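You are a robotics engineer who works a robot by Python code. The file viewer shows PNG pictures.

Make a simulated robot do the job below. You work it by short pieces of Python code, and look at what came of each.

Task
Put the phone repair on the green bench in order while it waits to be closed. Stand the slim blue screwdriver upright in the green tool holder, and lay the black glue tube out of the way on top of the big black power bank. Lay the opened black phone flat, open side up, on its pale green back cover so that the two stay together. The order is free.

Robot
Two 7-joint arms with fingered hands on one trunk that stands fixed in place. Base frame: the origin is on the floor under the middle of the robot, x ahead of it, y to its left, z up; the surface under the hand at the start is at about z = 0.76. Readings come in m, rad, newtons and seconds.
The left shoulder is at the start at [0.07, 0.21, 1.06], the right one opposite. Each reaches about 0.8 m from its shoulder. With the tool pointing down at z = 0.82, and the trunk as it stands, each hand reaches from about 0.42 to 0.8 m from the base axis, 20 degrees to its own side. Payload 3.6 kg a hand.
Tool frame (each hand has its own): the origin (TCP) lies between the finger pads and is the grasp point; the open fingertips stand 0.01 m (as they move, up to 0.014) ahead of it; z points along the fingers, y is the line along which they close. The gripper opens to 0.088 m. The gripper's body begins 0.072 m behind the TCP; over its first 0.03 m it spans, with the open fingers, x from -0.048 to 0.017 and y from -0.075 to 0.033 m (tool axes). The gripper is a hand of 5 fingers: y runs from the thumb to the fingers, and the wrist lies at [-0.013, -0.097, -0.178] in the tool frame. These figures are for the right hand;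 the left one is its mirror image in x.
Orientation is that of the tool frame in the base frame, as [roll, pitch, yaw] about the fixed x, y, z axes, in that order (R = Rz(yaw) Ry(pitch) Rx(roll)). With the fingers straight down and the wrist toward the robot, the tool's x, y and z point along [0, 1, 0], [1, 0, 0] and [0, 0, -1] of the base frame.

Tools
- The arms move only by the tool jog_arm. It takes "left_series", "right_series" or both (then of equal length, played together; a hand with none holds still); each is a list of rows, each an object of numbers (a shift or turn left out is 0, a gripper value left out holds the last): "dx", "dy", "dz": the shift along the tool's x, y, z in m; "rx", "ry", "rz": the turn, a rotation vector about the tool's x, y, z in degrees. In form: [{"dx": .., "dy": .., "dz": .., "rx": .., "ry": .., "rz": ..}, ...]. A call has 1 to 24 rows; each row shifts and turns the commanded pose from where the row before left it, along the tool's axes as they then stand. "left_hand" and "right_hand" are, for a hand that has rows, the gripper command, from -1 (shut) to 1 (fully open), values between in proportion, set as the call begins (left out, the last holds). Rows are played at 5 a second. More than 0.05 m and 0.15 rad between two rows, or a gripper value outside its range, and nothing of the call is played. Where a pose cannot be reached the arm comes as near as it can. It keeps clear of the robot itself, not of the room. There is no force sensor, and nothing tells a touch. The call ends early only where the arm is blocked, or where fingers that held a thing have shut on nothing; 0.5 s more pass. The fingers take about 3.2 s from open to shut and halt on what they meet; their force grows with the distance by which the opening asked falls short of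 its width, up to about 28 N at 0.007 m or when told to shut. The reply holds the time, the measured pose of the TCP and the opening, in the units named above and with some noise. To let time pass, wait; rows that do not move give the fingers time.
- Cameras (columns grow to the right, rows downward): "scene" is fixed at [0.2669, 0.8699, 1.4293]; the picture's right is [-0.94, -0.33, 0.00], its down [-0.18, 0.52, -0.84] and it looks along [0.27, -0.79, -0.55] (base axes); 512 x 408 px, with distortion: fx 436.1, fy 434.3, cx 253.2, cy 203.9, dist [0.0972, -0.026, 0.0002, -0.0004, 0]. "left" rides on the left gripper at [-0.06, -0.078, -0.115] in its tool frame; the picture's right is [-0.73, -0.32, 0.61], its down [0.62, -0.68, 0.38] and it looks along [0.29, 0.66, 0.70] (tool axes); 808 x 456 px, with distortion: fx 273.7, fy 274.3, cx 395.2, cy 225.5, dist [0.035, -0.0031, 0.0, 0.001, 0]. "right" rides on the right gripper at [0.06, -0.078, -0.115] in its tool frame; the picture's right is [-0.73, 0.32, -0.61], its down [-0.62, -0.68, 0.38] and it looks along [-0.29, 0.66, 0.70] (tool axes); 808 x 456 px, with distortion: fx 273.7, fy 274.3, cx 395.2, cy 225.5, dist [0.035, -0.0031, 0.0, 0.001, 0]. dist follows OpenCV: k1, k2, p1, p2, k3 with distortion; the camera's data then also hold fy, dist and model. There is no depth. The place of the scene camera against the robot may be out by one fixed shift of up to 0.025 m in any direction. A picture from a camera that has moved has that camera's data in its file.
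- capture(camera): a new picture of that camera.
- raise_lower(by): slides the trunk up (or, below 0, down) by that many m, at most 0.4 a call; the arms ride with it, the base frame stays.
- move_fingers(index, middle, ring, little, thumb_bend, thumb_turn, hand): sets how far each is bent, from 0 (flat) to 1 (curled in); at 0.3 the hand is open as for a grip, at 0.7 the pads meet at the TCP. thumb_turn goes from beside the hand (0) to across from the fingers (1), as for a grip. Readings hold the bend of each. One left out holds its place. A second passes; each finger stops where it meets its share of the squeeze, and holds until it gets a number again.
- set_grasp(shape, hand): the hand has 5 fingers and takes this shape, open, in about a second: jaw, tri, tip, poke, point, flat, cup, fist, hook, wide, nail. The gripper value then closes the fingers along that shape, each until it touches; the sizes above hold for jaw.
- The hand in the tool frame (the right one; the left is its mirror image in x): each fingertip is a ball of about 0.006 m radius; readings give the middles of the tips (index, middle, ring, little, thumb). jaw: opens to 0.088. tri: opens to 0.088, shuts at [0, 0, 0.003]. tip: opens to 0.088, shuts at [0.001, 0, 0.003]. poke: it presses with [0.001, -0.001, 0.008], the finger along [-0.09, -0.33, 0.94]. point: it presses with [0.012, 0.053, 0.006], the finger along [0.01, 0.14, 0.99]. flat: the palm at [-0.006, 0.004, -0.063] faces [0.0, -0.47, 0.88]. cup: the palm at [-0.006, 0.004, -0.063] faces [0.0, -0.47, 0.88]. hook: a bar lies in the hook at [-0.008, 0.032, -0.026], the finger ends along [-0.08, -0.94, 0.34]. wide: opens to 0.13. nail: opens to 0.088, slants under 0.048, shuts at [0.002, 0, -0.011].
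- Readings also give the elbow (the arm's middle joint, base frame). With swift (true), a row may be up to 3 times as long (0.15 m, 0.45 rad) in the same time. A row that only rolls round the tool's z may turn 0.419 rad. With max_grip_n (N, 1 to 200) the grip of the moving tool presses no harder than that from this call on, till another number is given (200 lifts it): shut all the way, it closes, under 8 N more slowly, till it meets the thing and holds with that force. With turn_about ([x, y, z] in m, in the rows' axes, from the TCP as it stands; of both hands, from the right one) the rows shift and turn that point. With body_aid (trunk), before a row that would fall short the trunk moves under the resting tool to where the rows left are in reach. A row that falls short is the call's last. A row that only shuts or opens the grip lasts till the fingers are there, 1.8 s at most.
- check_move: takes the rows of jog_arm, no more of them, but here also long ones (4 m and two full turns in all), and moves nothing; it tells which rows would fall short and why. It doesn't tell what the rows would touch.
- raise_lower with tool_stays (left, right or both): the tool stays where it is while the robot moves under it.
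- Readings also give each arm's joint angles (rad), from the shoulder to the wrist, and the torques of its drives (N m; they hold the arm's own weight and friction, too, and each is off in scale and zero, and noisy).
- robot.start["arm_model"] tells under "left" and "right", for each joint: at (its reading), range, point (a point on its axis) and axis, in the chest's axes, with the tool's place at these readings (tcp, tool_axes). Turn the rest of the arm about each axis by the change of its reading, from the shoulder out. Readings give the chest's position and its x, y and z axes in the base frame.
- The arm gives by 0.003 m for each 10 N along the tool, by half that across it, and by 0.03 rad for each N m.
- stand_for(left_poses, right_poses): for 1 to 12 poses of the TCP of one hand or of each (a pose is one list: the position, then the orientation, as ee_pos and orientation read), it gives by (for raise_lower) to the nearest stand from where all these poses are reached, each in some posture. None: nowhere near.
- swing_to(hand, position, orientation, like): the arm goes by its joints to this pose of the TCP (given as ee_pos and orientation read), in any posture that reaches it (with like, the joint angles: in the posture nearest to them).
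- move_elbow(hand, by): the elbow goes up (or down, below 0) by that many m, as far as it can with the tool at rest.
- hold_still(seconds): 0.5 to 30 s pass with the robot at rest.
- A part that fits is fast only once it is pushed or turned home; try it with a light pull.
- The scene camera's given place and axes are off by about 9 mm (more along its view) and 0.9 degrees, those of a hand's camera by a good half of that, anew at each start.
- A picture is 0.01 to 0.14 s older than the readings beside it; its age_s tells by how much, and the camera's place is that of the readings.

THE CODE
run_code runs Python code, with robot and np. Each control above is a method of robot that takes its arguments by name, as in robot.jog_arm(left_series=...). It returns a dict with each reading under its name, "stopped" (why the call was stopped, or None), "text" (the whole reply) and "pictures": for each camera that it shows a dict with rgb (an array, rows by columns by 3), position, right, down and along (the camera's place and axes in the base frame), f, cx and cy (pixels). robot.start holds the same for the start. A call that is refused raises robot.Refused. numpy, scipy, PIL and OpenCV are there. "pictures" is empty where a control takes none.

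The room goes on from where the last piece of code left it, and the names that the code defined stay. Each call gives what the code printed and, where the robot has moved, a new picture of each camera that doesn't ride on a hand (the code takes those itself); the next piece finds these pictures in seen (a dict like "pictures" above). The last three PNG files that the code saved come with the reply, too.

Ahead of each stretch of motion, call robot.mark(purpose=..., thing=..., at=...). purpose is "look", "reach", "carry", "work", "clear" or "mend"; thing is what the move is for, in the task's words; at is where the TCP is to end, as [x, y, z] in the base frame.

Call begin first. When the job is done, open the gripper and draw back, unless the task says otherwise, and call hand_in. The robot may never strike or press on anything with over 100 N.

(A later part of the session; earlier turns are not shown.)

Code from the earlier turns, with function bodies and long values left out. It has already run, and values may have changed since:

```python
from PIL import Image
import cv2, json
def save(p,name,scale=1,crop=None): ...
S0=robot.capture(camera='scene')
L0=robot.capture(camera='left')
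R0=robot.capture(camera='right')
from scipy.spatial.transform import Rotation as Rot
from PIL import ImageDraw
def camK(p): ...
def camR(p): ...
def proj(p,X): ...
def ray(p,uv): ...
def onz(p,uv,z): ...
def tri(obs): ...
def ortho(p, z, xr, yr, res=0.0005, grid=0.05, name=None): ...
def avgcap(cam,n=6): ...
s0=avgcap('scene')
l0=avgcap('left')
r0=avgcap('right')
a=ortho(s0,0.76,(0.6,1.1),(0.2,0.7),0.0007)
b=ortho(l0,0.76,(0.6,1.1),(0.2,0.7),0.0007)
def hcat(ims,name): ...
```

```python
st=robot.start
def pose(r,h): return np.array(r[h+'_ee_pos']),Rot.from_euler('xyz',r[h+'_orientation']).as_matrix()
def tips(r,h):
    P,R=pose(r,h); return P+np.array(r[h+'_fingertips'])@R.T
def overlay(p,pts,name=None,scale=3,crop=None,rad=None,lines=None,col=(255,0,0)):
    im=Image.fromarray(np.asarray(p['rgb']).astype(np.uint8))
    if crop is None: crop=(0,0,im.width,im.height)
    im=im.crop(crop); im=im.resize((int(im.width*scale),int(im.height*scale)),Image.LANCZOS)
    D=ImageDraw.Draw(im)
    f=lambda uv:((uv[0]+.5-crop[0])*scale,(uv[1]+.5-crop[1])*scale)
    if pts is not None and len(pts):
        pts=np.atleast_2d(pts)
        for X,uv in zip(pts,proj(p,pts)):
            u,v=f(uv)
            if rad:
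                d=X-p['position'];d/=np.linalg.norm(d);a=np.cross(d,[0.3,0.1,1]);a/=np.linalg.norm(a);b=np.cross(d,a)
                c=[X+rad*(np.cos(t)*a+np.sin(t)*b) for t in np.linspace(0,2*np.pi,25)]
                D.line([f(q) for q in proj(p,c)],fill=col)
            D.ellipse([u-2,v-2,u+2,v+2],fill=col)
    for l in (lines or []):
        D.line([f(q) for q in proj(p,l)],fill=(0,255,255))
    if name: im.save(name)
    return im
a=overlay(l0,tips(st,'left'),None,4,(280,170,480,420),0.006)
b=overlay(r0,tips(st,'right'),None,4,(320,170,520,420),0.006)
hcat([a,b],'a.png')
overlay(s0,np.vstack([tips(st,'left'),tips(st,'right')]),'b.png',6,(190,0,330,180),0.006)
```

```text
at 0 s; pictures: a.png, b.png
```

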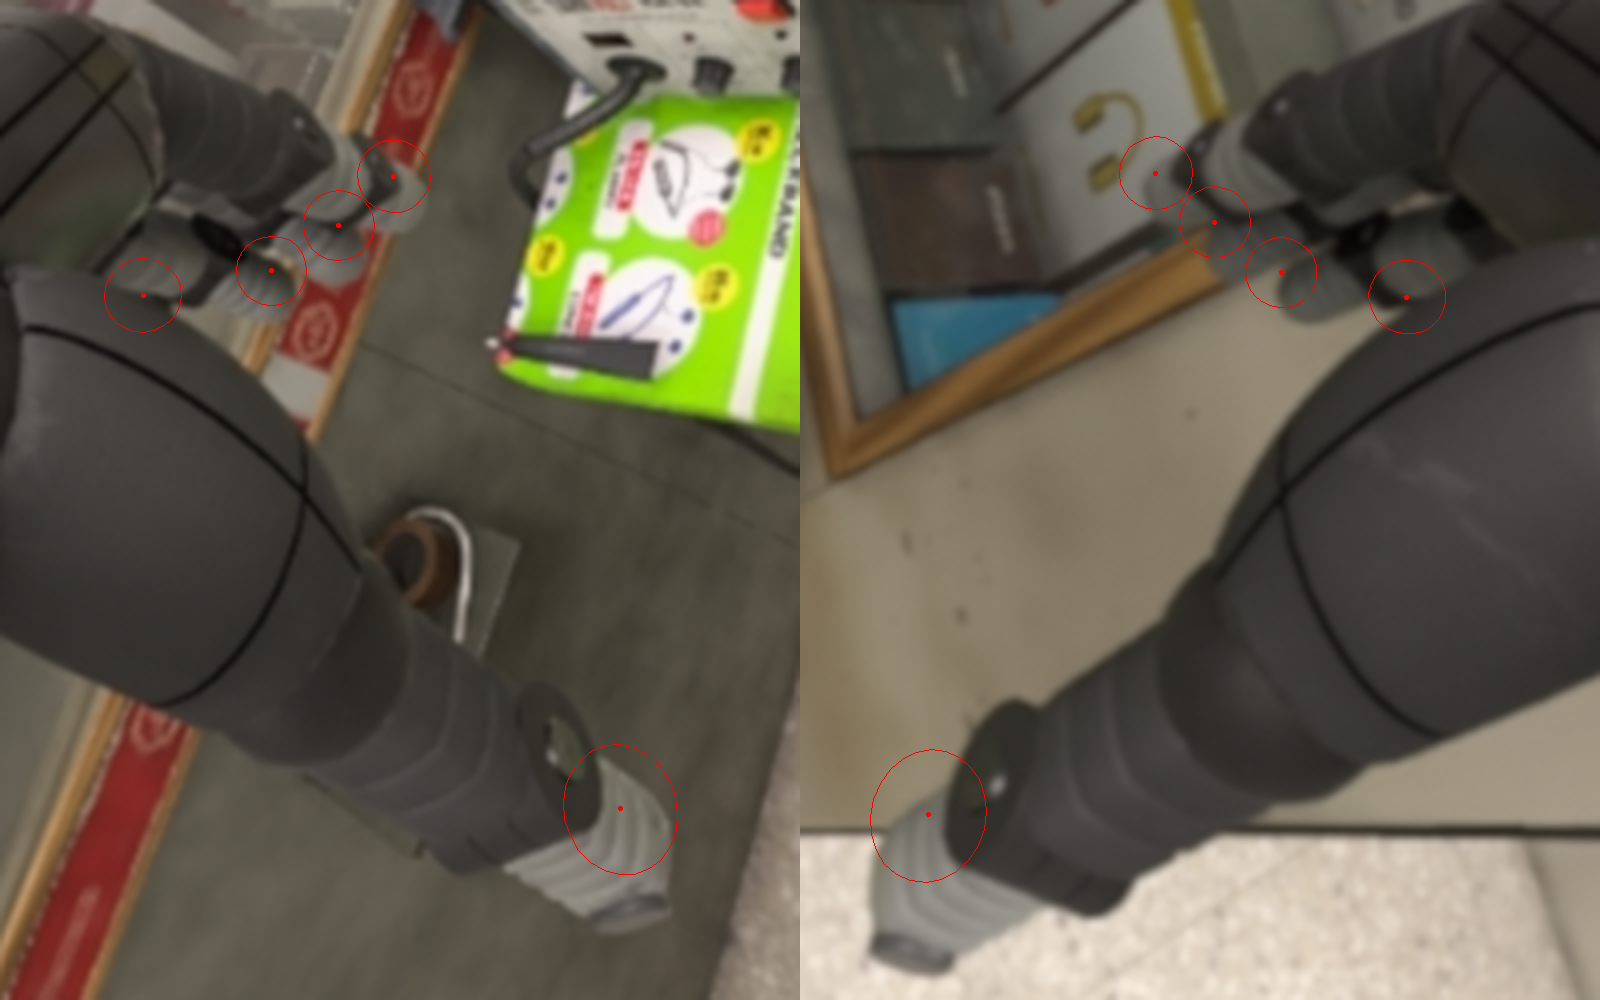

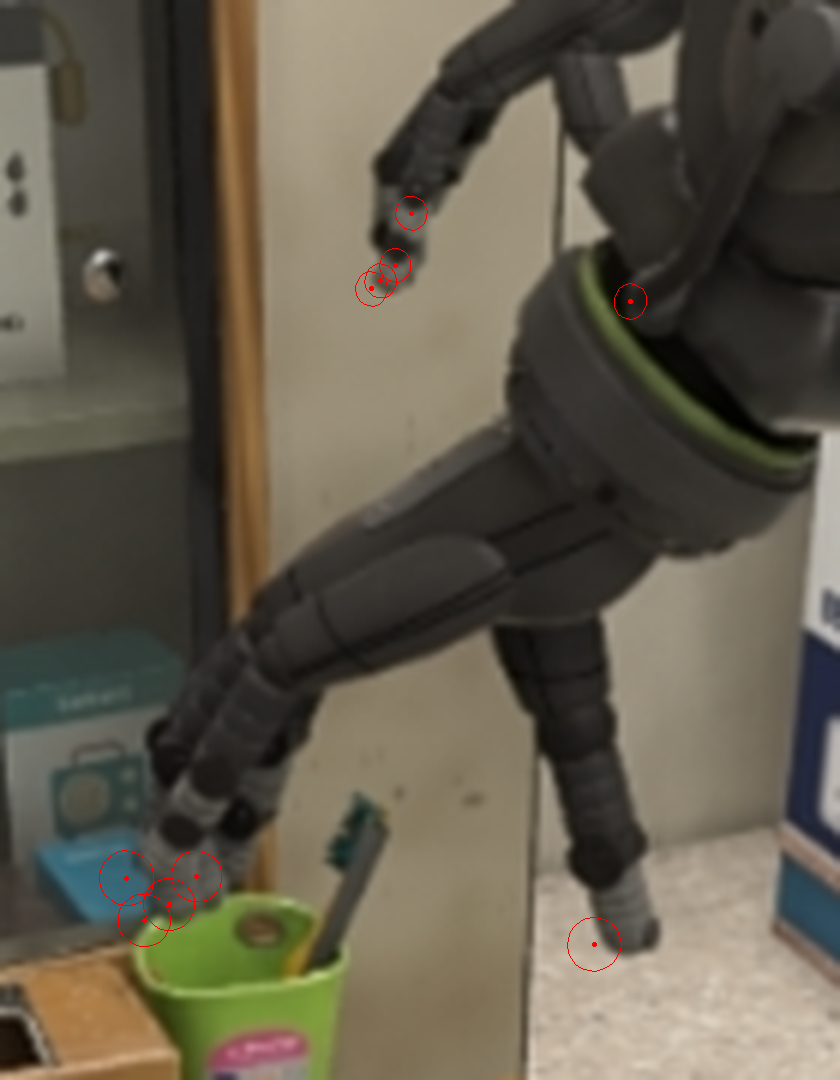

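```python
from scipy.optimize import least_squares
# views: name -> dict(cam, p)
V={'s0':dict(cam='scene',p=s0),'l0':dict(cam='left',p=l0),'r0':dict(cam='right',p=r0)}
COR={'scene':np.zeros(6),'left':np.zeros(6),'right':np.zeros(6)}; VC={}
ZT=0.757
def applyc(p,c):
    q=dict(p);R=camR(p)
    q['position']=np.asarray(p['position'])+R.T@c[:3]
    R2=Rot.from_rotvec(c[3:]).as_matrix().T@R
    q['right'],q['down'],q['along']=R2
    return q
def C(n): return applyc(V[n]['p'],COR[V[n]['cam']]+VC.get(n,0))
def patch(p,c,half,res=0.0005):
    n=int(round(half/res)); g=np.arange(-n,n+1)*res
    Y,X=np.meshgrid(c[1]+g,c[0]+g)
    uv=proj(p,np.stack([X.ravel(),Y.ravel(),np.full(X.size,c[2])],1)).reshape(X.shape+(2,)).astype(np.float32)
    H,W=p['rgb'].shape[:2]
    ok=(uv[...,0]>0)&(uv[...,0]<W-1)&(uv[...,1]>0)&(uv[...,1]<H-1)
    return cv2.remap(np.asarray(p['rgb']).astype(np.float32),uv[...,0],uv[...,1],cv2.INTER_CUBIC),ok
def match(pa,pb,c,half=0.016,srch=0.025,res=0.0005,blur=2):
    A,oa=patch(pa,c,half,res)
    if not oa.all(): return None
    B,ob=patch(pb,c,half+srch,res)
    if ob.mean()<0.3: return None
    A=cv2.GaussianBlur(A,(0,0),blur);B=cv2.GaussianBlur(B,(0,0),blur)
    M=cv2.matchTemplate(B,A,cv2.TM_CCOEFF_NORMED)
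    i,j=np.unravel_index(M.argmax(),M.shape)
    if i in(0,M.shape[0]-1) or j in (0,M.shape[1]-1): return None
    if not ob[i:i+A.shape[0],j:j+A.shape[1]].all(): return None
    di=0.5*(M[i-1,j]-M[i+1,j])/(M[i-1,j]-2*M[i,j]+M[i+1,j]); dj=0.5*(M[i,j-1]-M[i,j+1])/(M[i,j-1]-2*M[i,j]+M[i,j+1])
    n=(M.shape[0]-1)/2
    return np.array([c[0]+(i+di-n)*res,c[1]+(j+dj-n)*res,c[2]]),M[i,j]
seeds=[(0.632,0.108),(0.606,0.093),(0.568,0.058),(0.55,0.022),(0.51,0.125),(0.485,0.095),(0.473,0.065),(0.675,0.277),(0.655,0.135),(0.44,0.185),(0.425,0.16),(0.395,0.147),(0.495,0.228),(0.53,0.28),(0.578,0.313),(0.607,0.352),(0.448,0.108),(0.69,0.39),(0.722,0.375),(0.75,0.325),(0.765,0.375),(0.79,0.40),(0.782,0.468),(0.70,0.335),(0.725,0.31),(0.81,0.44),(0.52,0.06),(0.595,-0.06),(0.715,0.218),(0.62,0.41)]
OBS=[] # each: dict(plane=bool,X=..., obs={view:uv})
for s in seeds:
    c=np.array([s[0],s[1],ZT]);o={'l0':proj(C('l0'),c)[0]};sc=[]
    for n in('s0','r0'):
        m=match(C('l0'),C(n),c)
        if m and m[1]>0.8: o[n]=proj(C(n),m[0])[0]; sc.append((n,np.round((m[0]-c)[:2]*1000,1),round(float(m[1]),2)))
    print(s,sc)
    if len(o)>1: OBS.append(dict(plane=True,X=c,obs=o))
```

```text
(0.632, 0.108) [('s0', array([ -0.1, -20.9]), 0.98), ('r0', array([-1. , -5.1]), 0.99)]
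(0.606, 0.093) [('s0', array([ -0. , -21.8]), 0.97), ('r0', array([-1.5, -5.2]), 0.99)]
(0.568, 0.058) [('s0', array([ -0.2, -21.5]), 0.9), ('r0', array([-2.4, -5. ]), 0.97)]
(0.55, 0.022) [('s0', array([ -0.1, -22.3]), 0.91), ('r0', array([-3.2, -5.7]), 0.88)]
(0.51, 0.125) [('s0', array([ -1.3, -19.9]), 0.94)]
(0.485, 0.095) [('s0', array([ -1.1, -20.8]), 0.92)]
(0.473, 0.065) []
(0.675, 0.277) [('s0', array([ -1.1, -19.7]), 0.97), ('r0', array([ 1.5, -3.2]), 0.98)]
(0.655, 0.135) [('s0', array([  0.3, -21.2]), 0.92), ('r0', array([-0.3, -5. ]), 0.96)]
(0.44, 0.185) [('s0', array([ -1.5, -19.9]), 0.93)]
(0.425, 0.16) [('s0', array([ -1.8, -19.9]), 0.93)]
(0.395, 0.147) [('s0', array([ -2. , -20.2]), 0.96)]
(0.495, 0.228) [('s0', array([ -1.5, -19.8]), 0.98)]
(0.53, 0.28) [('s0', array([ -1.5, -19.6]), 0.96)]
(0.578, 0.313) [('s0', array([ -1.5, -19.5]), 0.99)]
(0.607, 0.352) [('s0', array([ -1.5, -19.6]), 0.98)]
(0.448, 0.108) [('s0', array([ -2.6, -22.3]), 0.9)]
(0.69, 0.39) [('s0', array([ -1.6, -19.2]), 0.97)]
(0.722, 0.375) [('s0', array([ -1.1, -19.4]), 0.99)]
(0.75, 0.325) [('s0', array([ -0.9, -19.5]), 0.98)]
(0.765, 0.375) [('s0', array([ -1.4, -19.6]), 0.97), ('r0', array([ 3.7, -3.9]), 0.99)]
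(0.79, 0.4) [('s0', array([ -1.6, -19.6]), 0.95), ('r0', array([ 3.7, -3.9]), 0.98)]
(0.782, 0.468) [('s0', array([ -2. , -19.6]), 0.91)]
(0.7, 0.335) [('s0', array([ -1.2, -19.6]), 0.98)]
(0.725, 0.31) [('s0', array([ -0.6, -20.1]), 0.96), ('r0', array([-13.3,  12.5]), 0.89)]
(0.81, 0.44) [('s0', array([ -1.3, -19.4]), 0.97), ('r0', array([ 4.5, -4.9]), 0.99)]
(0.52, 0.06) [('s0', array([ -0.7, -20.9]), 0.96), ('r0', array([-2.9, -4.2]), 0.98)]
(0.595, -0.06) [('r0', array([-3.7, -7.9]), 0.85)]
(0.715, 0.218) [('s0', array([ -0.5, -20.2]), 0.93), ('r0', array([ 1.1, -4.6]), 0.98)]
(0.62, 0.41) [('s0', array([ -5.3, -14.8]), 0.89)]
at 0 s; pictures: none, as the robot has not moved
```

```python
# drop bad matches
for o in OBS:
    k=tuple(np.round(o['X'][:2],3))
    if k==(0.725,0.31): o['obs'].pop('r0',None)
OBS=[o for o in OBS if tuple(np.round(o['X'][:2],3)) not in((0.62,0.41),(0.595,-0.06),(0.448,0.108))]
fs=lambda u,v:np.array([u/3-.5,v/3-.5]); fl=lambda u,v:np.array([u/4+380-.5,v/4-.5]); fr=lambda u,v:np.array([u/2-.5,v/2-.5])
man={'stFR':dict(s0=fs(465,668),l0=fl(402,655)),
'stFL':dict(s0=fs(160,738),l0=fl(85,667)),
'stBL':dict(s0=fs(147,556),l0=fl(215,308)),
'boxFL':dict(s0=fs(436,567),l0=fl(551,332),r0=fr(475,248)),
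'boxFR':dict(s0=fs(659,527),l0=fl(1098,213),r0=fr(470,456)),
'boxBR':dict(s0=fs(632,477),l0=fl(1122,22),r0=fr(598,455)),
'boxFRb':dict(s0=fs(659,627),l0=fl(1072,424),r0=fr(447,497)),
'slabFR':dict(s0=fs(730,672),l0=fl(1160,607),r0=fr(302,548))}
for k,o in man.items():
    X,e=tri([(C(n),uv) for n,uv in o.items()]); print(k,X.round(3),e)
    OBS.append(dict(plane=False,X=X,obs=o,name=k,sig=1.0))
def BA(verbose=True):
    global ZT
    cams=['scene','left','right']; hv=[n for n in V if V[n]['cam']!='scene' and any(n in o['obs'] for o in OBS)]
    x0=np.concatenate([COR[c] for c in cams]+[VC.get(n,np.zeros(6)) for n in hv]+[[ZT]]+[o['X'][:2] if o['plane'] else o['X'] for o in OBS])
    sg={'scene':[0.012,0.012,0.015]+[0.011]*3,'left':[0.003,0.003,0.004]+[0.006]*3,'right':[0.003,0.003,0.004]+[0.006]*3}
    views=sorted({n for o in OBS for n in o['obs']})
    idx={n:[i for i,o in enumerate(OBS) if n in o['obs']] for n in views}
    uvs={n:np.array([OBS[i]['obs'][n] for i in idx[n]]) for n in views}
    sig={n:np.array([OBS[i].get('sig',0.3) for i in idx[n]])[:,None] for n in views}
    def unpack(x):
        cor={c:x[6*i:6*i+6] for i,c in enumerate(cams)};k=18
        vc={n:x[k+6*i:k+6*i+6] for i,n in enumerate(hv)};k+=6*len(hv)
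        z=x[k];k+=1;X=[]
        for o in OBS:
            if o['plane']: X.append([x[k],x[k+1],z]);k+=2
            else: X.append(x[k:k+3]);k+=3
        return cor,vc,z,np.array(X)
    def res(x):
        cor,vc,z,X=unpack(x);r=[]
        for n in views:
            p=applyc(V[n]['p'],cor[V[n]['cam']]+vc.get(n,0))
            e=((proj(p,X[idx[n]])-uvs[n])/sig[n]).ravel()
            r.append(np.sign(e)*np.sqrt(2*2.0**2*np.log1p(0.5*(e/2.0)**2)))
        for c in cams: r.append(cor[c]/sg[c])
        for n in hv: r.append(vc[n]/np.array([0.0005]*3+[0.0015]*3))
        r.append([(z-0.76)/0.01])
        return np.concatenate(r)
    s=least_squares(res,x0,x_scale=0.001)
    cor,vc,ZT,X=unpack(s.x);COR.update(cor);VC.update(vc)
    for o,x in zip(OBS,X): o['X']=x
    cov=np.linalg.inv(s.jac.T@s.jac);sd=np.sqrt(np.diag(cov))
    if verbose:
        for i,c in enumerate(cams): print(c,(cor[c]*1000).round(1),'+-',(sd[6*i:6*i+6]*1000).round(1))
        print('ZT',round(ZT,4),'+-',sd[18+6*len(hv)].round(4),'pt sd',sd[19+6*len(hv):21+6*len(hv)].round(4))
        for n in views: print(n,len(idx[n]),'rms',np.sqrt(np.mean((proj(C(n),X[idx[n]])-uvs[n])**2)).round(2),(VC.get(n,np.zeros(1))*1000).round(1))
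BA()
for o in OBS:
    if 'name' in o: print(o['name'],o['X'].round(3))
save(r0,'r.png',4,(0,0,400,330))
```

```text
stFR [0.686 0.262 0.917] [0.0012, 0.0012]
stFL [0.832 0.378 0.908] [0.0009, 0.0009]
stBL [0.988 0.203 0.911] [0.0017, 0.0017]
boxFL [0.804 0.114 0.887] [0.0032, 0.0045, 0.0029]
boxFR [0.659 0.005 0.89 ] [0.0042, 0.0062, 0.0028]
boxBR [ 0.715 -0.059  0.894] [0.008, 0.0114, 0.005]
boxFRb [0.662 0.007 0.79 ] [0.0045, 0.0069, 0.0032]
slabFR [0.58  0.05  0.789] [0.0051, 0.0076, 0.0038]
scene [-9.   1.3 -6.8 -3.3  6.5  2.3] +- [4.8 4.4 7.8 3.1 4.3 2.8]
left [-0.2 -0.6 -3.6  5.4  6.7 -0.1] +- [2.5 2.6 2.8 4.4 3.6 3.8]
right [-1.4  0.3  2.9  4.6 -4.4 -5.4] +- [2.8 2.5 3.  4.  4.8 3.7]
ZT 0.7628 +- 0.0058 pt sd [0.0039 0.0027]
l0 34 rms 0.25 [-0.  -0.  -0.1  0.3  0.4 -0. ]
r0 16 rms 0.2 [-0.   0.   0.   0.3 -0.3 -0.3]
s0 34 rms 0.43 [0.]
stFR [0.697 0.254 0.904]
stFL [0.846 0.374 0.897]
stBL [1.007 0.192 0.899]
boxFL [0.803 0.113 0.887]
boxFR [0.658 0.004 0.89 ]
boxBR [ 0.719 -0.06   0.889]
boxFRb [0.662 0.005 0.788]
slabFR [0.581 0.048 0.785]
at 0 s; pictures: r.png
```

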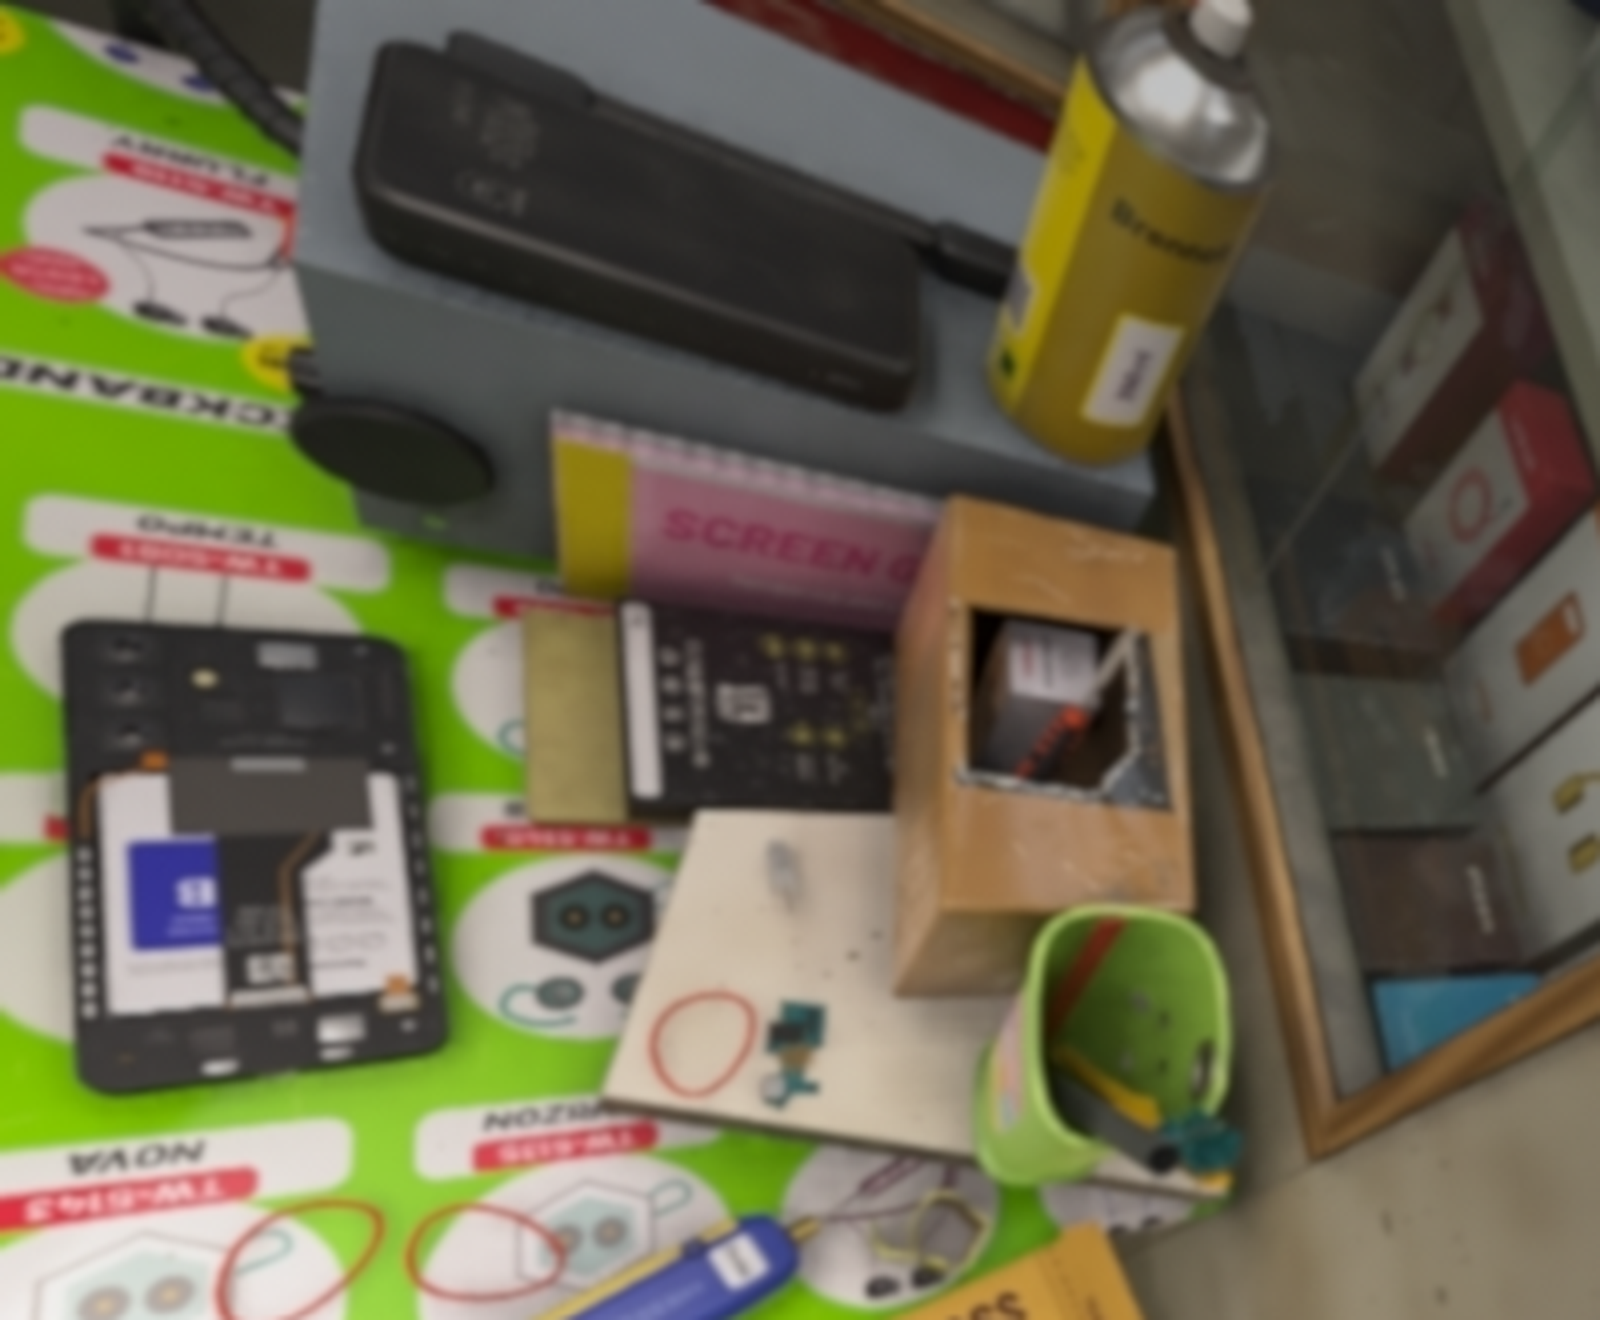

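```python
hcat([ortho(C(n),0.927,(0.66,0.98),(0.02,0.34),0.0006,0.02) for n in('s0','l0','r0')],'a.png')
hcat([ortho(C(n),0.905,(0.58,0.76),(-0.16,0.02),0.00033,0.02) for n in('s0','l0','r0')],'b.png')
hcat([ortho(C(n),ZT+0.008,(0.44,0.74),(0.05,0.33),0.0005,0.02) for n in('s0','l0','r0')],'c.png')
f4=lambda u,v:np.array([u/4-.5,v/4-.5])
print('can top',tri([(C('s0'),fs(311,316)),(C('r0'),f4(1228,12))]))
print('brush top',tri([(C('s0'),fs(752,400)),(C('r0'),f4(1215,1150))]))
print('pb text',tri([(C('l0'),fl(353,535)),(C('r0'),f4(492,192))]))
print('phone B',tri([(C('l0'),fl(843,848)),(C('r0'),f4(197,890))]))
print('phone dot',tri([(C('l0'),fl(635,848)),(C('r0'),f4(204,679))]))
```

```text
can top (array([0.8747088 , 0.11350463, 1.08156081]), [0.0006, 0.0006])
brush top (array([ 0.61471398, -0.10765432,  0.96210656]), [0.0006, 0.0006])
pb text (array([0.75028174, 0.23641707, 0.92508904]), [0.0005, 0.0005])
phone B (array([0.57762201, 0.17399416, 0.76910596]), [0.0006, 0.0006])
phone dot (array([0.63205476, 0.22884797, 0.76921065]), [0.0006, 0.0006])
at 0 s; pictures: a.png, b.png, c.png
```

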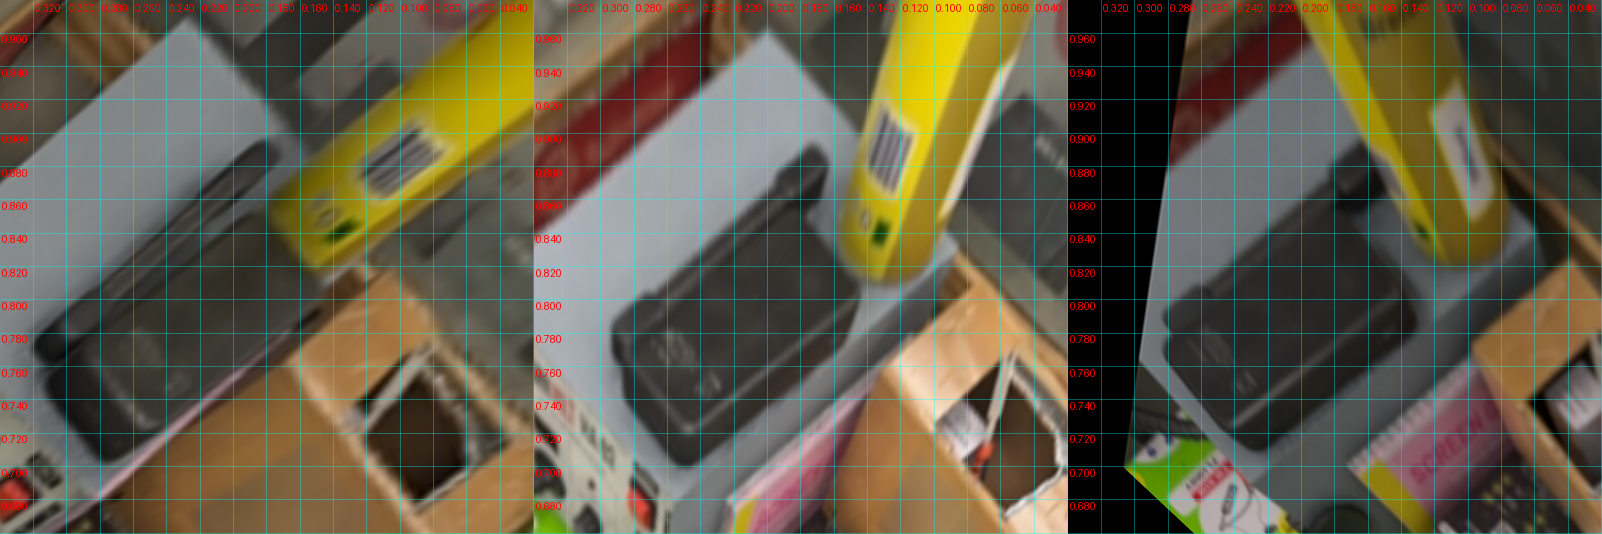

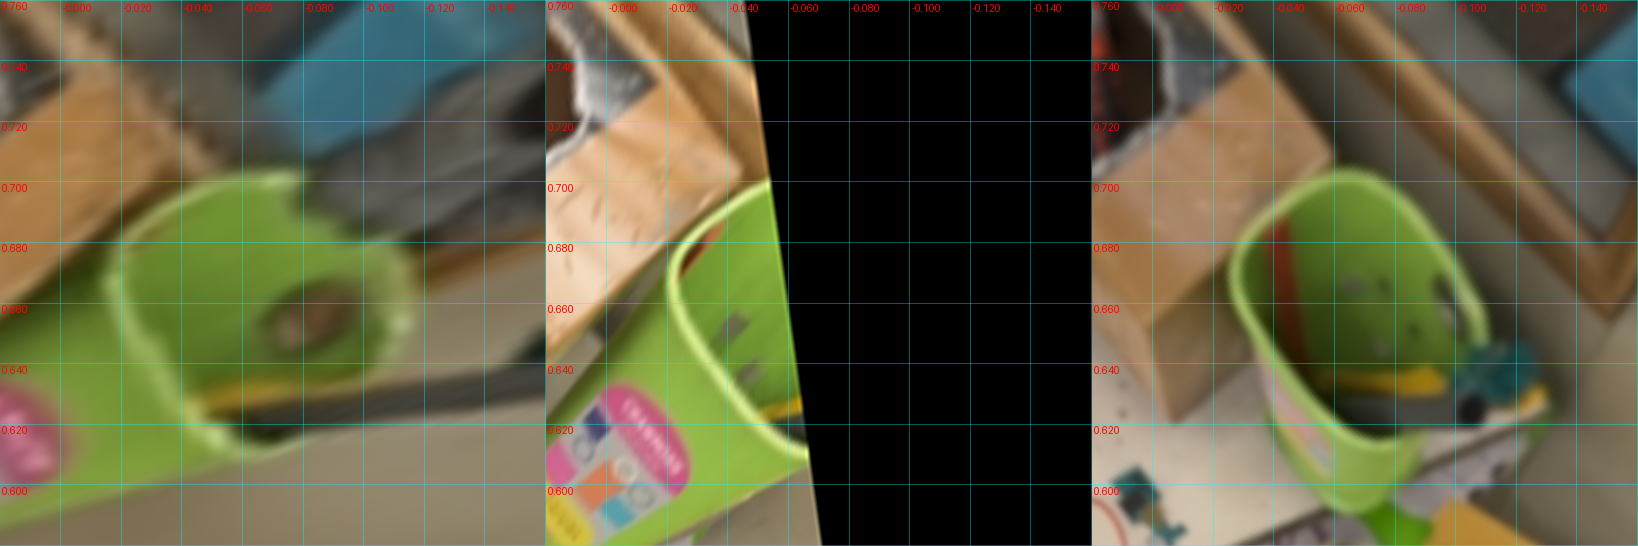

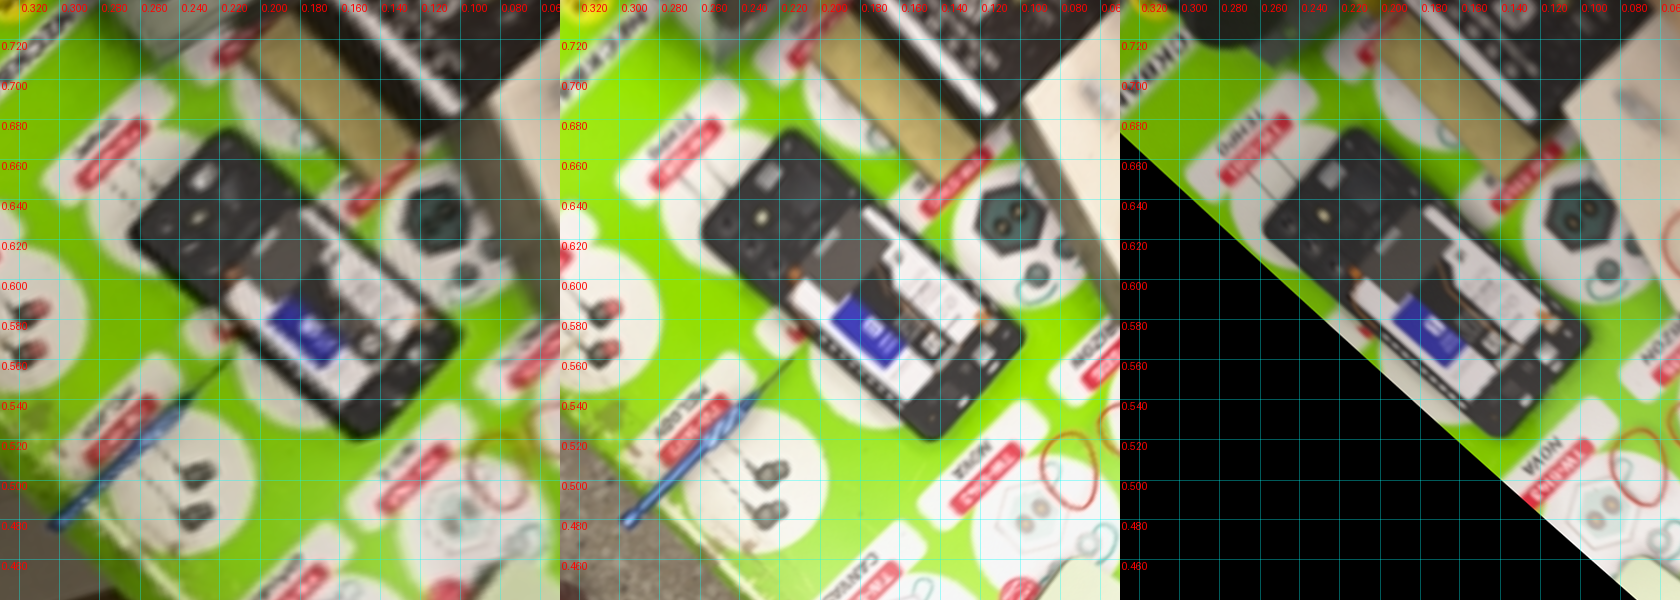

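```python
AM=robot.start['arm_model']
def fk(q,h='left',chest=np.array([0.0024,-0.0003,1.0608])):
    m=AM[h];R=np.eye(3);t=np.zeros(3);pts=[]
    for i in range(7):
        p=np.array(m['point'][i]);a=np.array(m['axis'][i]);a/=np.linalg.norm(a)
        pts.append(R@p+t+chest)
        Ri=Rot.from_rotvec(a*(q[i]-m['at'][i])).as_matrix()
        t=t+R@(p-Ri@p);R=R@Ri
    return R@np.array(m['tcp'])+t+chest,R@np.array(m['tool_axes']).T,np.array(pts)
def ik(P,R,q0,h='left',cz=1.0608,w=0.003):
    rg=np.array(AM[h]['range']);ch=np.array([0.0044,0.0015,cz-0.002]);q0=np.clip(q0,rg[:,0]+.021,rg[:,1]-.021)
    def f(q):
        p,r,_=fk(q,h,ch); return np.concatenate([p-P,0.2*Rot.from_matrix(r@R.T).as_rotvec(),w*(q-q0)])
    s=least_squares(f,q0,bounds=(rg[:,0]+.02,rg[:,1]-.02));e=f(s.x)
    return s.x,np.linalg.norm(e[:3]),np.linalg.norm(e[3:6])/0.2,fk(s.x,h,ch)[2]
def ori(psi,theta=0,phi=0):
    # psi: heading of tool y; theta: z leans toward +x0 ; phi: roll about x0, z leans toward y
    y=np.array([np.cos(np.radians(psi)),np.sin(np.radians(psi)),0]);z=np.array([0,0,-1.]);x=np.cross(y,z)
    R0=np.stack([x,y,z],1)
    return R0@Rot.from_rotvec([-np.radians(phi),0,0]).as_matrix()@Rot.from_rotvec([0,np.radians(theta),0]).as_matrix()
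q=np.array(st['left_joint angles'])
for name,P,R in [('tube',(0.705,0.478,0.772),ori(-45,50)),('up',(0.68,0.40,0.99),ori(-60,50)),('pb',(0.772,0.225,0.935),ori(-85,50)),('pb',(0.772,0.225,0.935),ori(-90,50)),('pb',(0.772,0.225,0.935),ori(-95,50)),
  ('mid',(0.55,0.3,0.95),ori(-20,0)),('sd',(0.488,0.29,0.767),ori(45,-50)),('mid',(0.55,0.15,1.0),ori(0,0)),('hold',(0.665,-0.06,1.03),ori(-50,40)),('hold',(0.665,-0.06,0.91),ori(-50,40)),('ph',(0.597,0.179,0.77),ori(-41)),('cov',(0.385,0.03,0.775),ori(-37))]:
    q,e,er,pts=ik(np.array(P),R,q);print(name,q.round(2),round(e,4),round(er,3),'elbow',pts[3].round(2),'wrist',pts[5].round(2))
hcat([ortho(C(n),ZT+0.008,(0.63,0.79),(0.40,0.56),0.0002,0.02) for n in('s0','l0')],'a.png')
```

```text
tube [-1.13  2.55  0.01  1.28  2.21  0.34 -0.71] 0.0518 0.034 elbow [0.31 0.38 1.14] wrist [0.51 0.44 0.94]
up [-0.7   2.55  0.04  1.39  0.88  0.29  0.44] 0.0003 0.003 elbow [0.26 0.38 1.24] wrist [0.52 0.42 1.11]
pb [-1.13  2.55  0.69  1.17  0.17  0.33  0.73] 0.035 0.069 elbow [0.32 0.37 1.15] wrist [0.59 0.31 1.06]
pb [-1.13  2.55  0.68  1.14  0.23  0.41  0.63] 0.0382 0.085 elbow [0.32 0.37 1.15] wrist [0.6  0.32 1.06]
pb [-1.13  2.55  0.66  1.12  0.27  0.49  0.55] 0.0421 0.106 elbow [0.32 0.37 1.15] wrist [0.6  0.33 1.06]
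mid [-0.79  2.06  0.78  1.79  1.72 -0.8   0.28] 0.0001 0.001 elbow [0.2  0.47 1.16] wrist [0.46 0.34 1.13]
sd [-1.13  1.85  0.43  2.21 -0.13 -0.76  2.98] 0.0134 0.07 elbow [0.17 0.5  1.08] wrist [0.32 0.33 0.89]
mid [-0.88  2.43  1.07  1.87  1.45 -1.11  1.18] 0.0001 0.001 elbow [0.27 0.39 1.21] wrist [0.45 0.16 1.18]
hold [-1.13  2.55  1.3   1.81  0.97 -0.69  0.4 ] 0.1047 0.37 elbow [0.32 0.36 1.17] wrist [0.46 0.11 1.15]
hold [-1.13  2.55  1.06  1.87  0.73 -0.55  0.69] 0.1277 0.36 elbow [0.32 0.36 1.16] wrist [0.46 0.12 1.07]
ph [-1.13  2.55  0.52  1.62  2.16 -0.14 -0.19] 0.0198 0.039 elbow [0.32 0.37 1.15] wrist [0.51 0.26 0.96]
cov [-1.13  2.55  0.73  2.38  0.5  -0.67  1.68] 0.0326 0.084 elbow [0.32 0.37 1.15] wrist [0.32 0.14 0.97]
at 0 s; pictures: a.png
```

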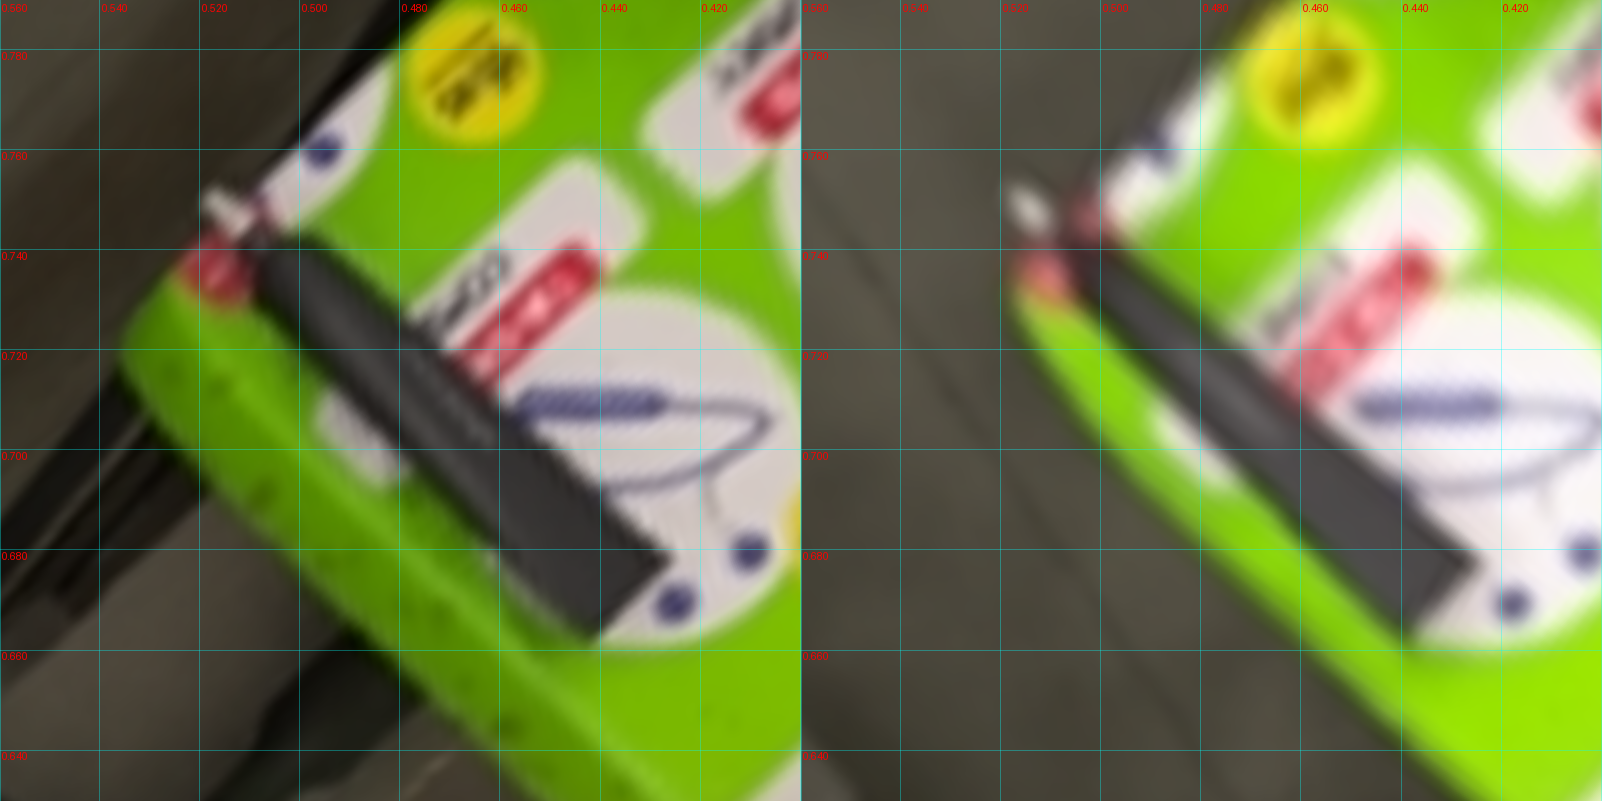

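```python
rg=np.array(AM['left']['range'])
def eul(R): return Rot.from_matrix(R).as_euler('xyz').tolist()
qn=np.array([0.9,0.6,-0.3,1.3,0.5,-0.3,0])
for name,P,R in [('pre',(0.63,0.44,0.90),ori(-35,30)),('tube',(0.705,0.478,0.772),ori(-45,50)),('up',(0.68,0.40,0.99),ori(-60,50)),('pb',(0.772,0.225,0.935),ori(-85,50)),('pb',(0.772,0.225,0.935),ori(-90,50)),('pb',(0.772,0.225,0.935),ori(-95,50)),
  ('mid',(0.55,0.3,0.95),ori(-20,0)),('sd',(0.488,0.29,0.767),ori(45,-50)),('mid',(0.55,0.15,1.0),ori(0,0)),('hold',(0.665,-0.06,1.03),ori(-50,40)),('hold',(0.665,-0.06,0.91),ori(-50,40)),('ph',(0.597,0.179,0.77),ori(-41)),('cov',(0.385,0.03,0.775),ori(-37))]:
    for q0 in ([0.9,0.6,-0.3,1.3,1.5,-0.6,0],[0.9,0.6,-0.3,1.3,-1.,0.6,2]):
        q,e,er,pts=ik(np.array(P),R,np.array(q0));print(name,q.round(2),round(e,4),round(er,3),'elbow',pts[3].round(2),'wrist',pts[5].round(2))
def rows_between(P0,R0,poses):
    rows=[]
    for P,R in poses:
        d=R0.T@(np.asarray(P)-P0);r=np.degrees(Rot.from_matrix(R0.T@R).as_rotvec())
        rows.append(dict(dx=float(d[0]),dy=float(d[1]),dz=float(d[2]),rx=float(r[0]),ry=float(r[1]),rz=float(r[2])))
        P0,R0=np.asarray(P),R
    return rows
P0,R0_=pose(st,'left')
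r=robot.check_move(left_series=rows_between(P0,R0_,[((0.63,0.44,0.90),ori(-35,30)),((0.705,0.478,0.772),ori(-45,50)),((0.68,0.40,0.99),ori(-60,50)),((0.772,0.225,0.935),ori(-90,50))]))
print(r['text'])
print(robot.stand_for(left_poses=[[0.705,0.478,0.772]+eul(ori(-45,50)),[0.772,0.225,0.935]+eul(ori(-90,50))])['text'])
```

```text
pre [ 0.95  1.03 -0.65  1.45  1.05 -1.1  -0.56] 0.0 0.0 elbow [0.23 0.46 0.98] wrist [0.51 0.43 1.06]
pre [ 0.94  1.02 -0.62  1.45 -2.1   1.11  2.57] 0.0 0.001 elbow [0.23 0.46 0.98] wrist [0.51 0.43 1.06]
tube [ 0.88  0.82 -0.79  0.96  1.11 -0.46 -1.15] 0.0001 0.001 elbow [0.26 0.42 0.93] wrist [0.55 0.46 0.9 ]
tube [ 0.84  0.79 -0.68  0.95 -2.07  0.5   1.94] 0.0 0.001 elbow [0.26 0.42 0.92] wrist [0.55 0.46 0.9 ]
up [ 1.1   0.95 -0.64  1.38  1.21 -1.   -1.15] 0.0 0.0 elbow [0.26 0.45 0.99] wrist [0.52 0.42 1.11]
up [ 1.12  0.96 -0.66  1.38 -1.92  0.99  2.  ] 0.0 0.0 elbow [0.25 0.45 1.  ] wrist [0.52 0.42 1.11]
pb [ 1.25  0.43 -0.66  0.81  1.38 -1.   -1.76] 0.0002 0.001 elbow [0.35 0.32 0.99] wrist [0.64 0.31 1.06]
pb [ 1.31  0.48 -0.85  0.81 -1.6   0.93  1.39] 0.0001 0.0 elbow [0.35 0.33 1.  ] wrist [0.64 0.31 1.06]
pb [ 1.29  0.4  -0.6   0.69  1.43 -1.08 -1.93] 0.0002 0.001 elbow [0.36 0.31 1.  ] wrist [0.64 0.32 1.06]
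pb [ 1.33  0.44 -0.81  0.69 -1.52  1.01  1.21] 0.0001 0.001 elbow [0.35 0.32 1.01] wrist [0.64 0.32 1.06]
pb [ 1.35  0.35 -0.54  0.52  1.46 -1.16 -2.11] 0.0004 0.002 elbow [0.36 0.3  1.02] wrist [0.65 0.33 1.06]
pb [ 1.39  0.39 -0.78  0.52 -1.46  1.1   1.03] 0.0003 0.001 elbow [0.36 0.31 1.03] wrist [0.65 0.33 1.06]
mid [ 1.1   1.07 -0.73  1.79  1.28 -1.39  0.23] 0.0 0.0 elbow [0.23 0.47 1.  ] wrist [0.46 0.35 1.13]
mid [ 2.42  0.98 -2.55  1.64 -0.97  0.72  2.98] 0.0131 0.145 elbow [0.21 0.46 1.18] wrist [0.49 0.37 1.13]
sd [-0.1   0.02  0.4   2.18  0.42 -1.12  0.75] 0.0001 0.001 elbow [0.07 0.23 0.75] wrist [0.32 0.32 0.87]
sd [ 0.11  1.31 -0.67  2.18 -0.05 -0.76  2.5 ] 0.0001 0.001 elbow [0.11 0.5  0.97] wrist [0.32 0.32 0.87]
mid [ 1.9   0.78 -1.6   1.87  1.28 -1.39  1.12] 0.0001 0.001 elbow [0.3  0.41 1.13] wrist [0.45 0.16 1.18]
mid [ 2.4   0.59 -2.55  1.5  -0.49  0.68  2.98] 0.0412 0.554 elbow [0.27 0.37 1.24] wrist [0.53 0.26 1.17]
hold [ 1.57 -0.01 -1.15  1.14  0.67 -1.37 -0.06] 0.0 0.0 elbow [0.38 0.18 1.07] wrist [ 0.52 -0.05  1.17]
hold [ 1.5  -0.05 -1.03  1.12 -2.57  1.39  2.98] 0.0042 0.021 elbow [0.38 0.17 1.05] wrist [ 0.53 -0.05  1.17]
hold [ 1.31  0.02 -1.19  1.23  0.46 -1.27  0.01] 0.0 0.0 elbow [0.37 0.19 0.99] wrist [ 0.52 -0.05  1.05]
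hold [ 1.18 -0.05 -0.96  1.22 -2.84  1.32  2.98] 0.0011 0.017 elbow [0.36 0.17 0.96] wrist [ 0.53 -0.05  1.06]
ph [ 0.85  0.68 -0.82  1.51  1.11 -1.12 -0.16] 0.0 0.0 elbow [0.28 0.39 0.91] wrist [0.53 0.25 0.95]
ph [ 0.85  0.67 -0.8   1.51 -2.04  1.12  2.98] 0.0001 0.001 elbow [0.28 0.39 0.91] wrist [0.53 0.25 0.95]
cov [ 0.81  0.67 -1.21  2.34  0.56 -1.39  0.81] 0.0001 0.001 elbow [0.27 0.38 0.89] wrist [0.32 0.1  0.95]
cov [-0.08  0.15 -0.4   2.36 -2.84  1.39  2.98] 0.0219 0.211 elbow [0.08 0.24 0.75] wrist [0.3  0.13 0.91]
left hand would fall short: row 2, 3, 4 (row 2: joint 1, 2 at its end (1 is at the shoulder); short by 0.047 m and 0.122 rad; another posture of the arm reaches the last pose; with body_aid the robot looks for a place from which the rows are in reach)
left fingertips at the last pose, as now bent (base frame): [[0.769, 0.175, 0.931], [0.779, 0.174, 0.941], [0.786, 0.174, 0.953], [0.782, 0.176, 0.974], [0.772, 0.274, 0.935]]
by: None
at 0 s; pictures: scene
```

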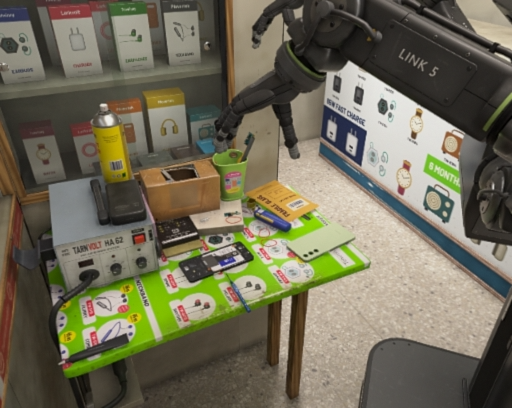

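```python
def sf(*poses): return robot.stand_for(left_poses=[list(map(float,P))+eul(R) for P,R in poses])['text']
for th in (35,50): print('tube',th,sf(((0.705,0.478,0.772),ori(-45,th))))
for th in (40,50,60):
    for psi in (-70,-80,-85,-90,-95):
        q,e,er,pts=ik(np.array((0.772,0.225,0.935)),ori(psi,th),np.array([0.9,0.6,-0.3,1.3,1.5,-0.6,0]))
        print('pb',th,psi,sf(((0.772,0.225,0.935),ori(psi,th))),q.round(2),round(e,4))
for name,P,R in [('sd',(0.488,0.29,0.767),ori(45,-50)),('hold',(0.665,-0.06,1.03),ori(-50,40)),('hold',(0.665,-0.06,0.91),ori(-50,40)),('ph',(0.597,0.179,0.77),ori(-41)),('cov',(0.385,0.03,0.775),ori(-37))]:
    print(name,sf((P,R)))
```

```text
tube 35 by: None
tube 50 by: -0.1
pb 40 -70 by: None [ 1.33  0.41 -0.8   0.81  1.21 -1.   -1.3 ] 0.0001
pb 40 -80 by: None [ 1.37  0.36 -0.69  0.62  1.33 -1.09 -1.64] 0.0003
pb 40 -85 by: None [ 1.42  0.31 -0.63  0.46  1.36 -1.15 -1.82] 0.0005
pb 40 -90 by: None [ 1.5   0.25 -0.56  0.24  1.36 -1.2  -2.02] 0.0029
pb 40 -95 by: None [ 1.51  0.25 -0.53  0.21  1.37 -1.24 -2.12] 0.0082
pb 50 -70 by: 0.0 [ 1.25  0.51 -0.85  1.02  1.13 -0.84 -1.23] 0.0001
pb 50 -80 by: 0.0 [ 1.24  0.47 -0.73  0.9   1.32 -0.93 -1.59] 0.0001
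pb 50 -85 by: None [ 1.25  0.43 -0.66  0.81  1.38 -1.   -1.76] 0.0002
pb 50 -90 by: None [ 1.29  0.4  -0.6   0.69  1.43 -1.08 -1.93] 0.0002
pb 50 -95 by: None [ 1.35  0.35 -0.54  0.52  1.46 -1.16 -2.11] 0.0004
pb 60 -70 by: 0.0 [ 1.18  0.57 -0.91  1.17  1.01 -0.67 -1.15] 0.0001
pb 60 -80 by: 0.0 [ 1.15  0.54 -0.75  1.07  1.3  -0.75 -1.61] 0.0001
pb 60 -85 by: 0.0 [ 1.14  0.5  -0.66  0.99  1.39 -0.83 -1.8 ] 0.0001
pb 60 -90 by: 0.0 [ 1.15  0.46 -0.58  0.9   1.46 -0.93 -1.98] 0.0002
pb 60 -95 by: None [ 1.19  0.42 -0.51  0.78  1.51 -1.03 -2.14] 0.0002
sd by: 0.0
hold by: 0.1
hold by: 0.0
ph by: 0.0
cov by: 0.0
at 0 s; pictures: scene
```

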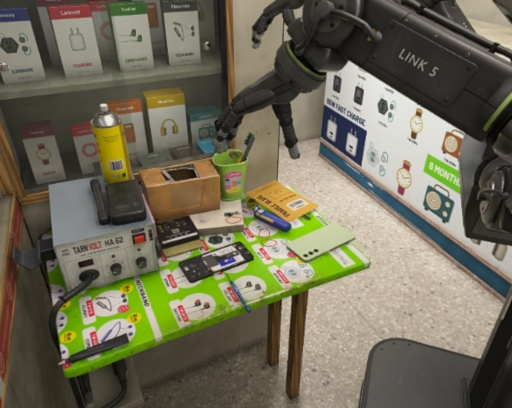

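```python
qs=np.array(st['left_joint angles'])
Ppre=np.array((0.62,0.43,0.92));Rpre=ori(-30,28)
qpre,e,er,pts=ik(Ppre,Rpre,np.array([0.9,0.9,-0.6,1.3,1.3,-0.9,-0.5]))
print(qpre.round(2))
for s in np.linspace(0,1,9):
    p,R,pts=fk(qs+(qpre-qs)*s);print(p.round(3),'elbow',pts[3].round(2),'z',R[:,2].round(2))
LCAM=(R0_.T@(l0['position']-P0),camR(l0)@R0_)
def camat(P,R):
    p=dict(l0);p['position']=np.asarray(P)+R@LCAM[0];p['right'],p['down'],p['along']=LCAM[1]@R.T;return p
print(LCAM)
for P,R in((Ppre,Rpre),((0.685,0.458,0.82),ori(-45,50))):
    print(proj(camat(P,R),[[0.67,0.435,0.765],[0.75,0.518,0.77],[0.75,0.325,0.76],[0.578,0.313,0.76],[0.48,0.30,0.765],[0.793,0.212,0.925]]).round())
```

```text
[ 1.01  1.05 -0.68  1.51  1.02 -1.18 -0.4 ]
[0.441 0.353 1.163] elbow [0.09 0.46 1.24] z [ 0.  0. -1.]
[0.444 0.419 1.146] elbow [0.08 0.49 1.2 ] z [ 0.07  0.01 -1.  ]
[0.449 0.472 1.116] elbow [0.07 0.5  1.16] z [ 0.1   0.03 -0.99]
[0.46  0.507 1.075] elbow [0.08 0.51 1.12] z [ 0.11  0.06 -0.99]
[0.478 0.524 1.031] elbow [0.09 0.52 1.08] z [ 0.12  0.09 -0.99]
[0.505 0.523 0.989] elbow [0.12 0.51 1.04] z [ 0.12  0.14 -0.98]
[0.539 0.505 0.954] elbow [0.15 0.5  1.02] z [ 0.13  0.21 -0.97]
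[0.577 0.472 0.931] elbow [0.19 0.49 1.  ] z [ 0.17  0.3  -0.94]
[0.618 0.428 0.922] elbow [0.23 0.47 0.99] z [ 0.23  0.41 -0.88]
(array([-0.06141299, -0.07919469, -0.11435142]), array([[-0.72543768, -0.32186062,  0.60839618],
       [ 0.62346773, -0.68176442,  0.38273394],
       [ 0.29159588,  0.65696501,  0.69524731]]))
[[   511.    255.]
 [   442.    298.]
 [   478.    142.]
 [   693.    109.]
 [-10000. -10000.]
 [   339.    -19.]]
[[   489.    212.]
 [   451.    317.]
 [   409.     81.]
 [-10000. -10000.]
 [-10000. -10000.]
 [   162.    -16.]]
at 0 s; pictures: none, as the robot has not moved
```

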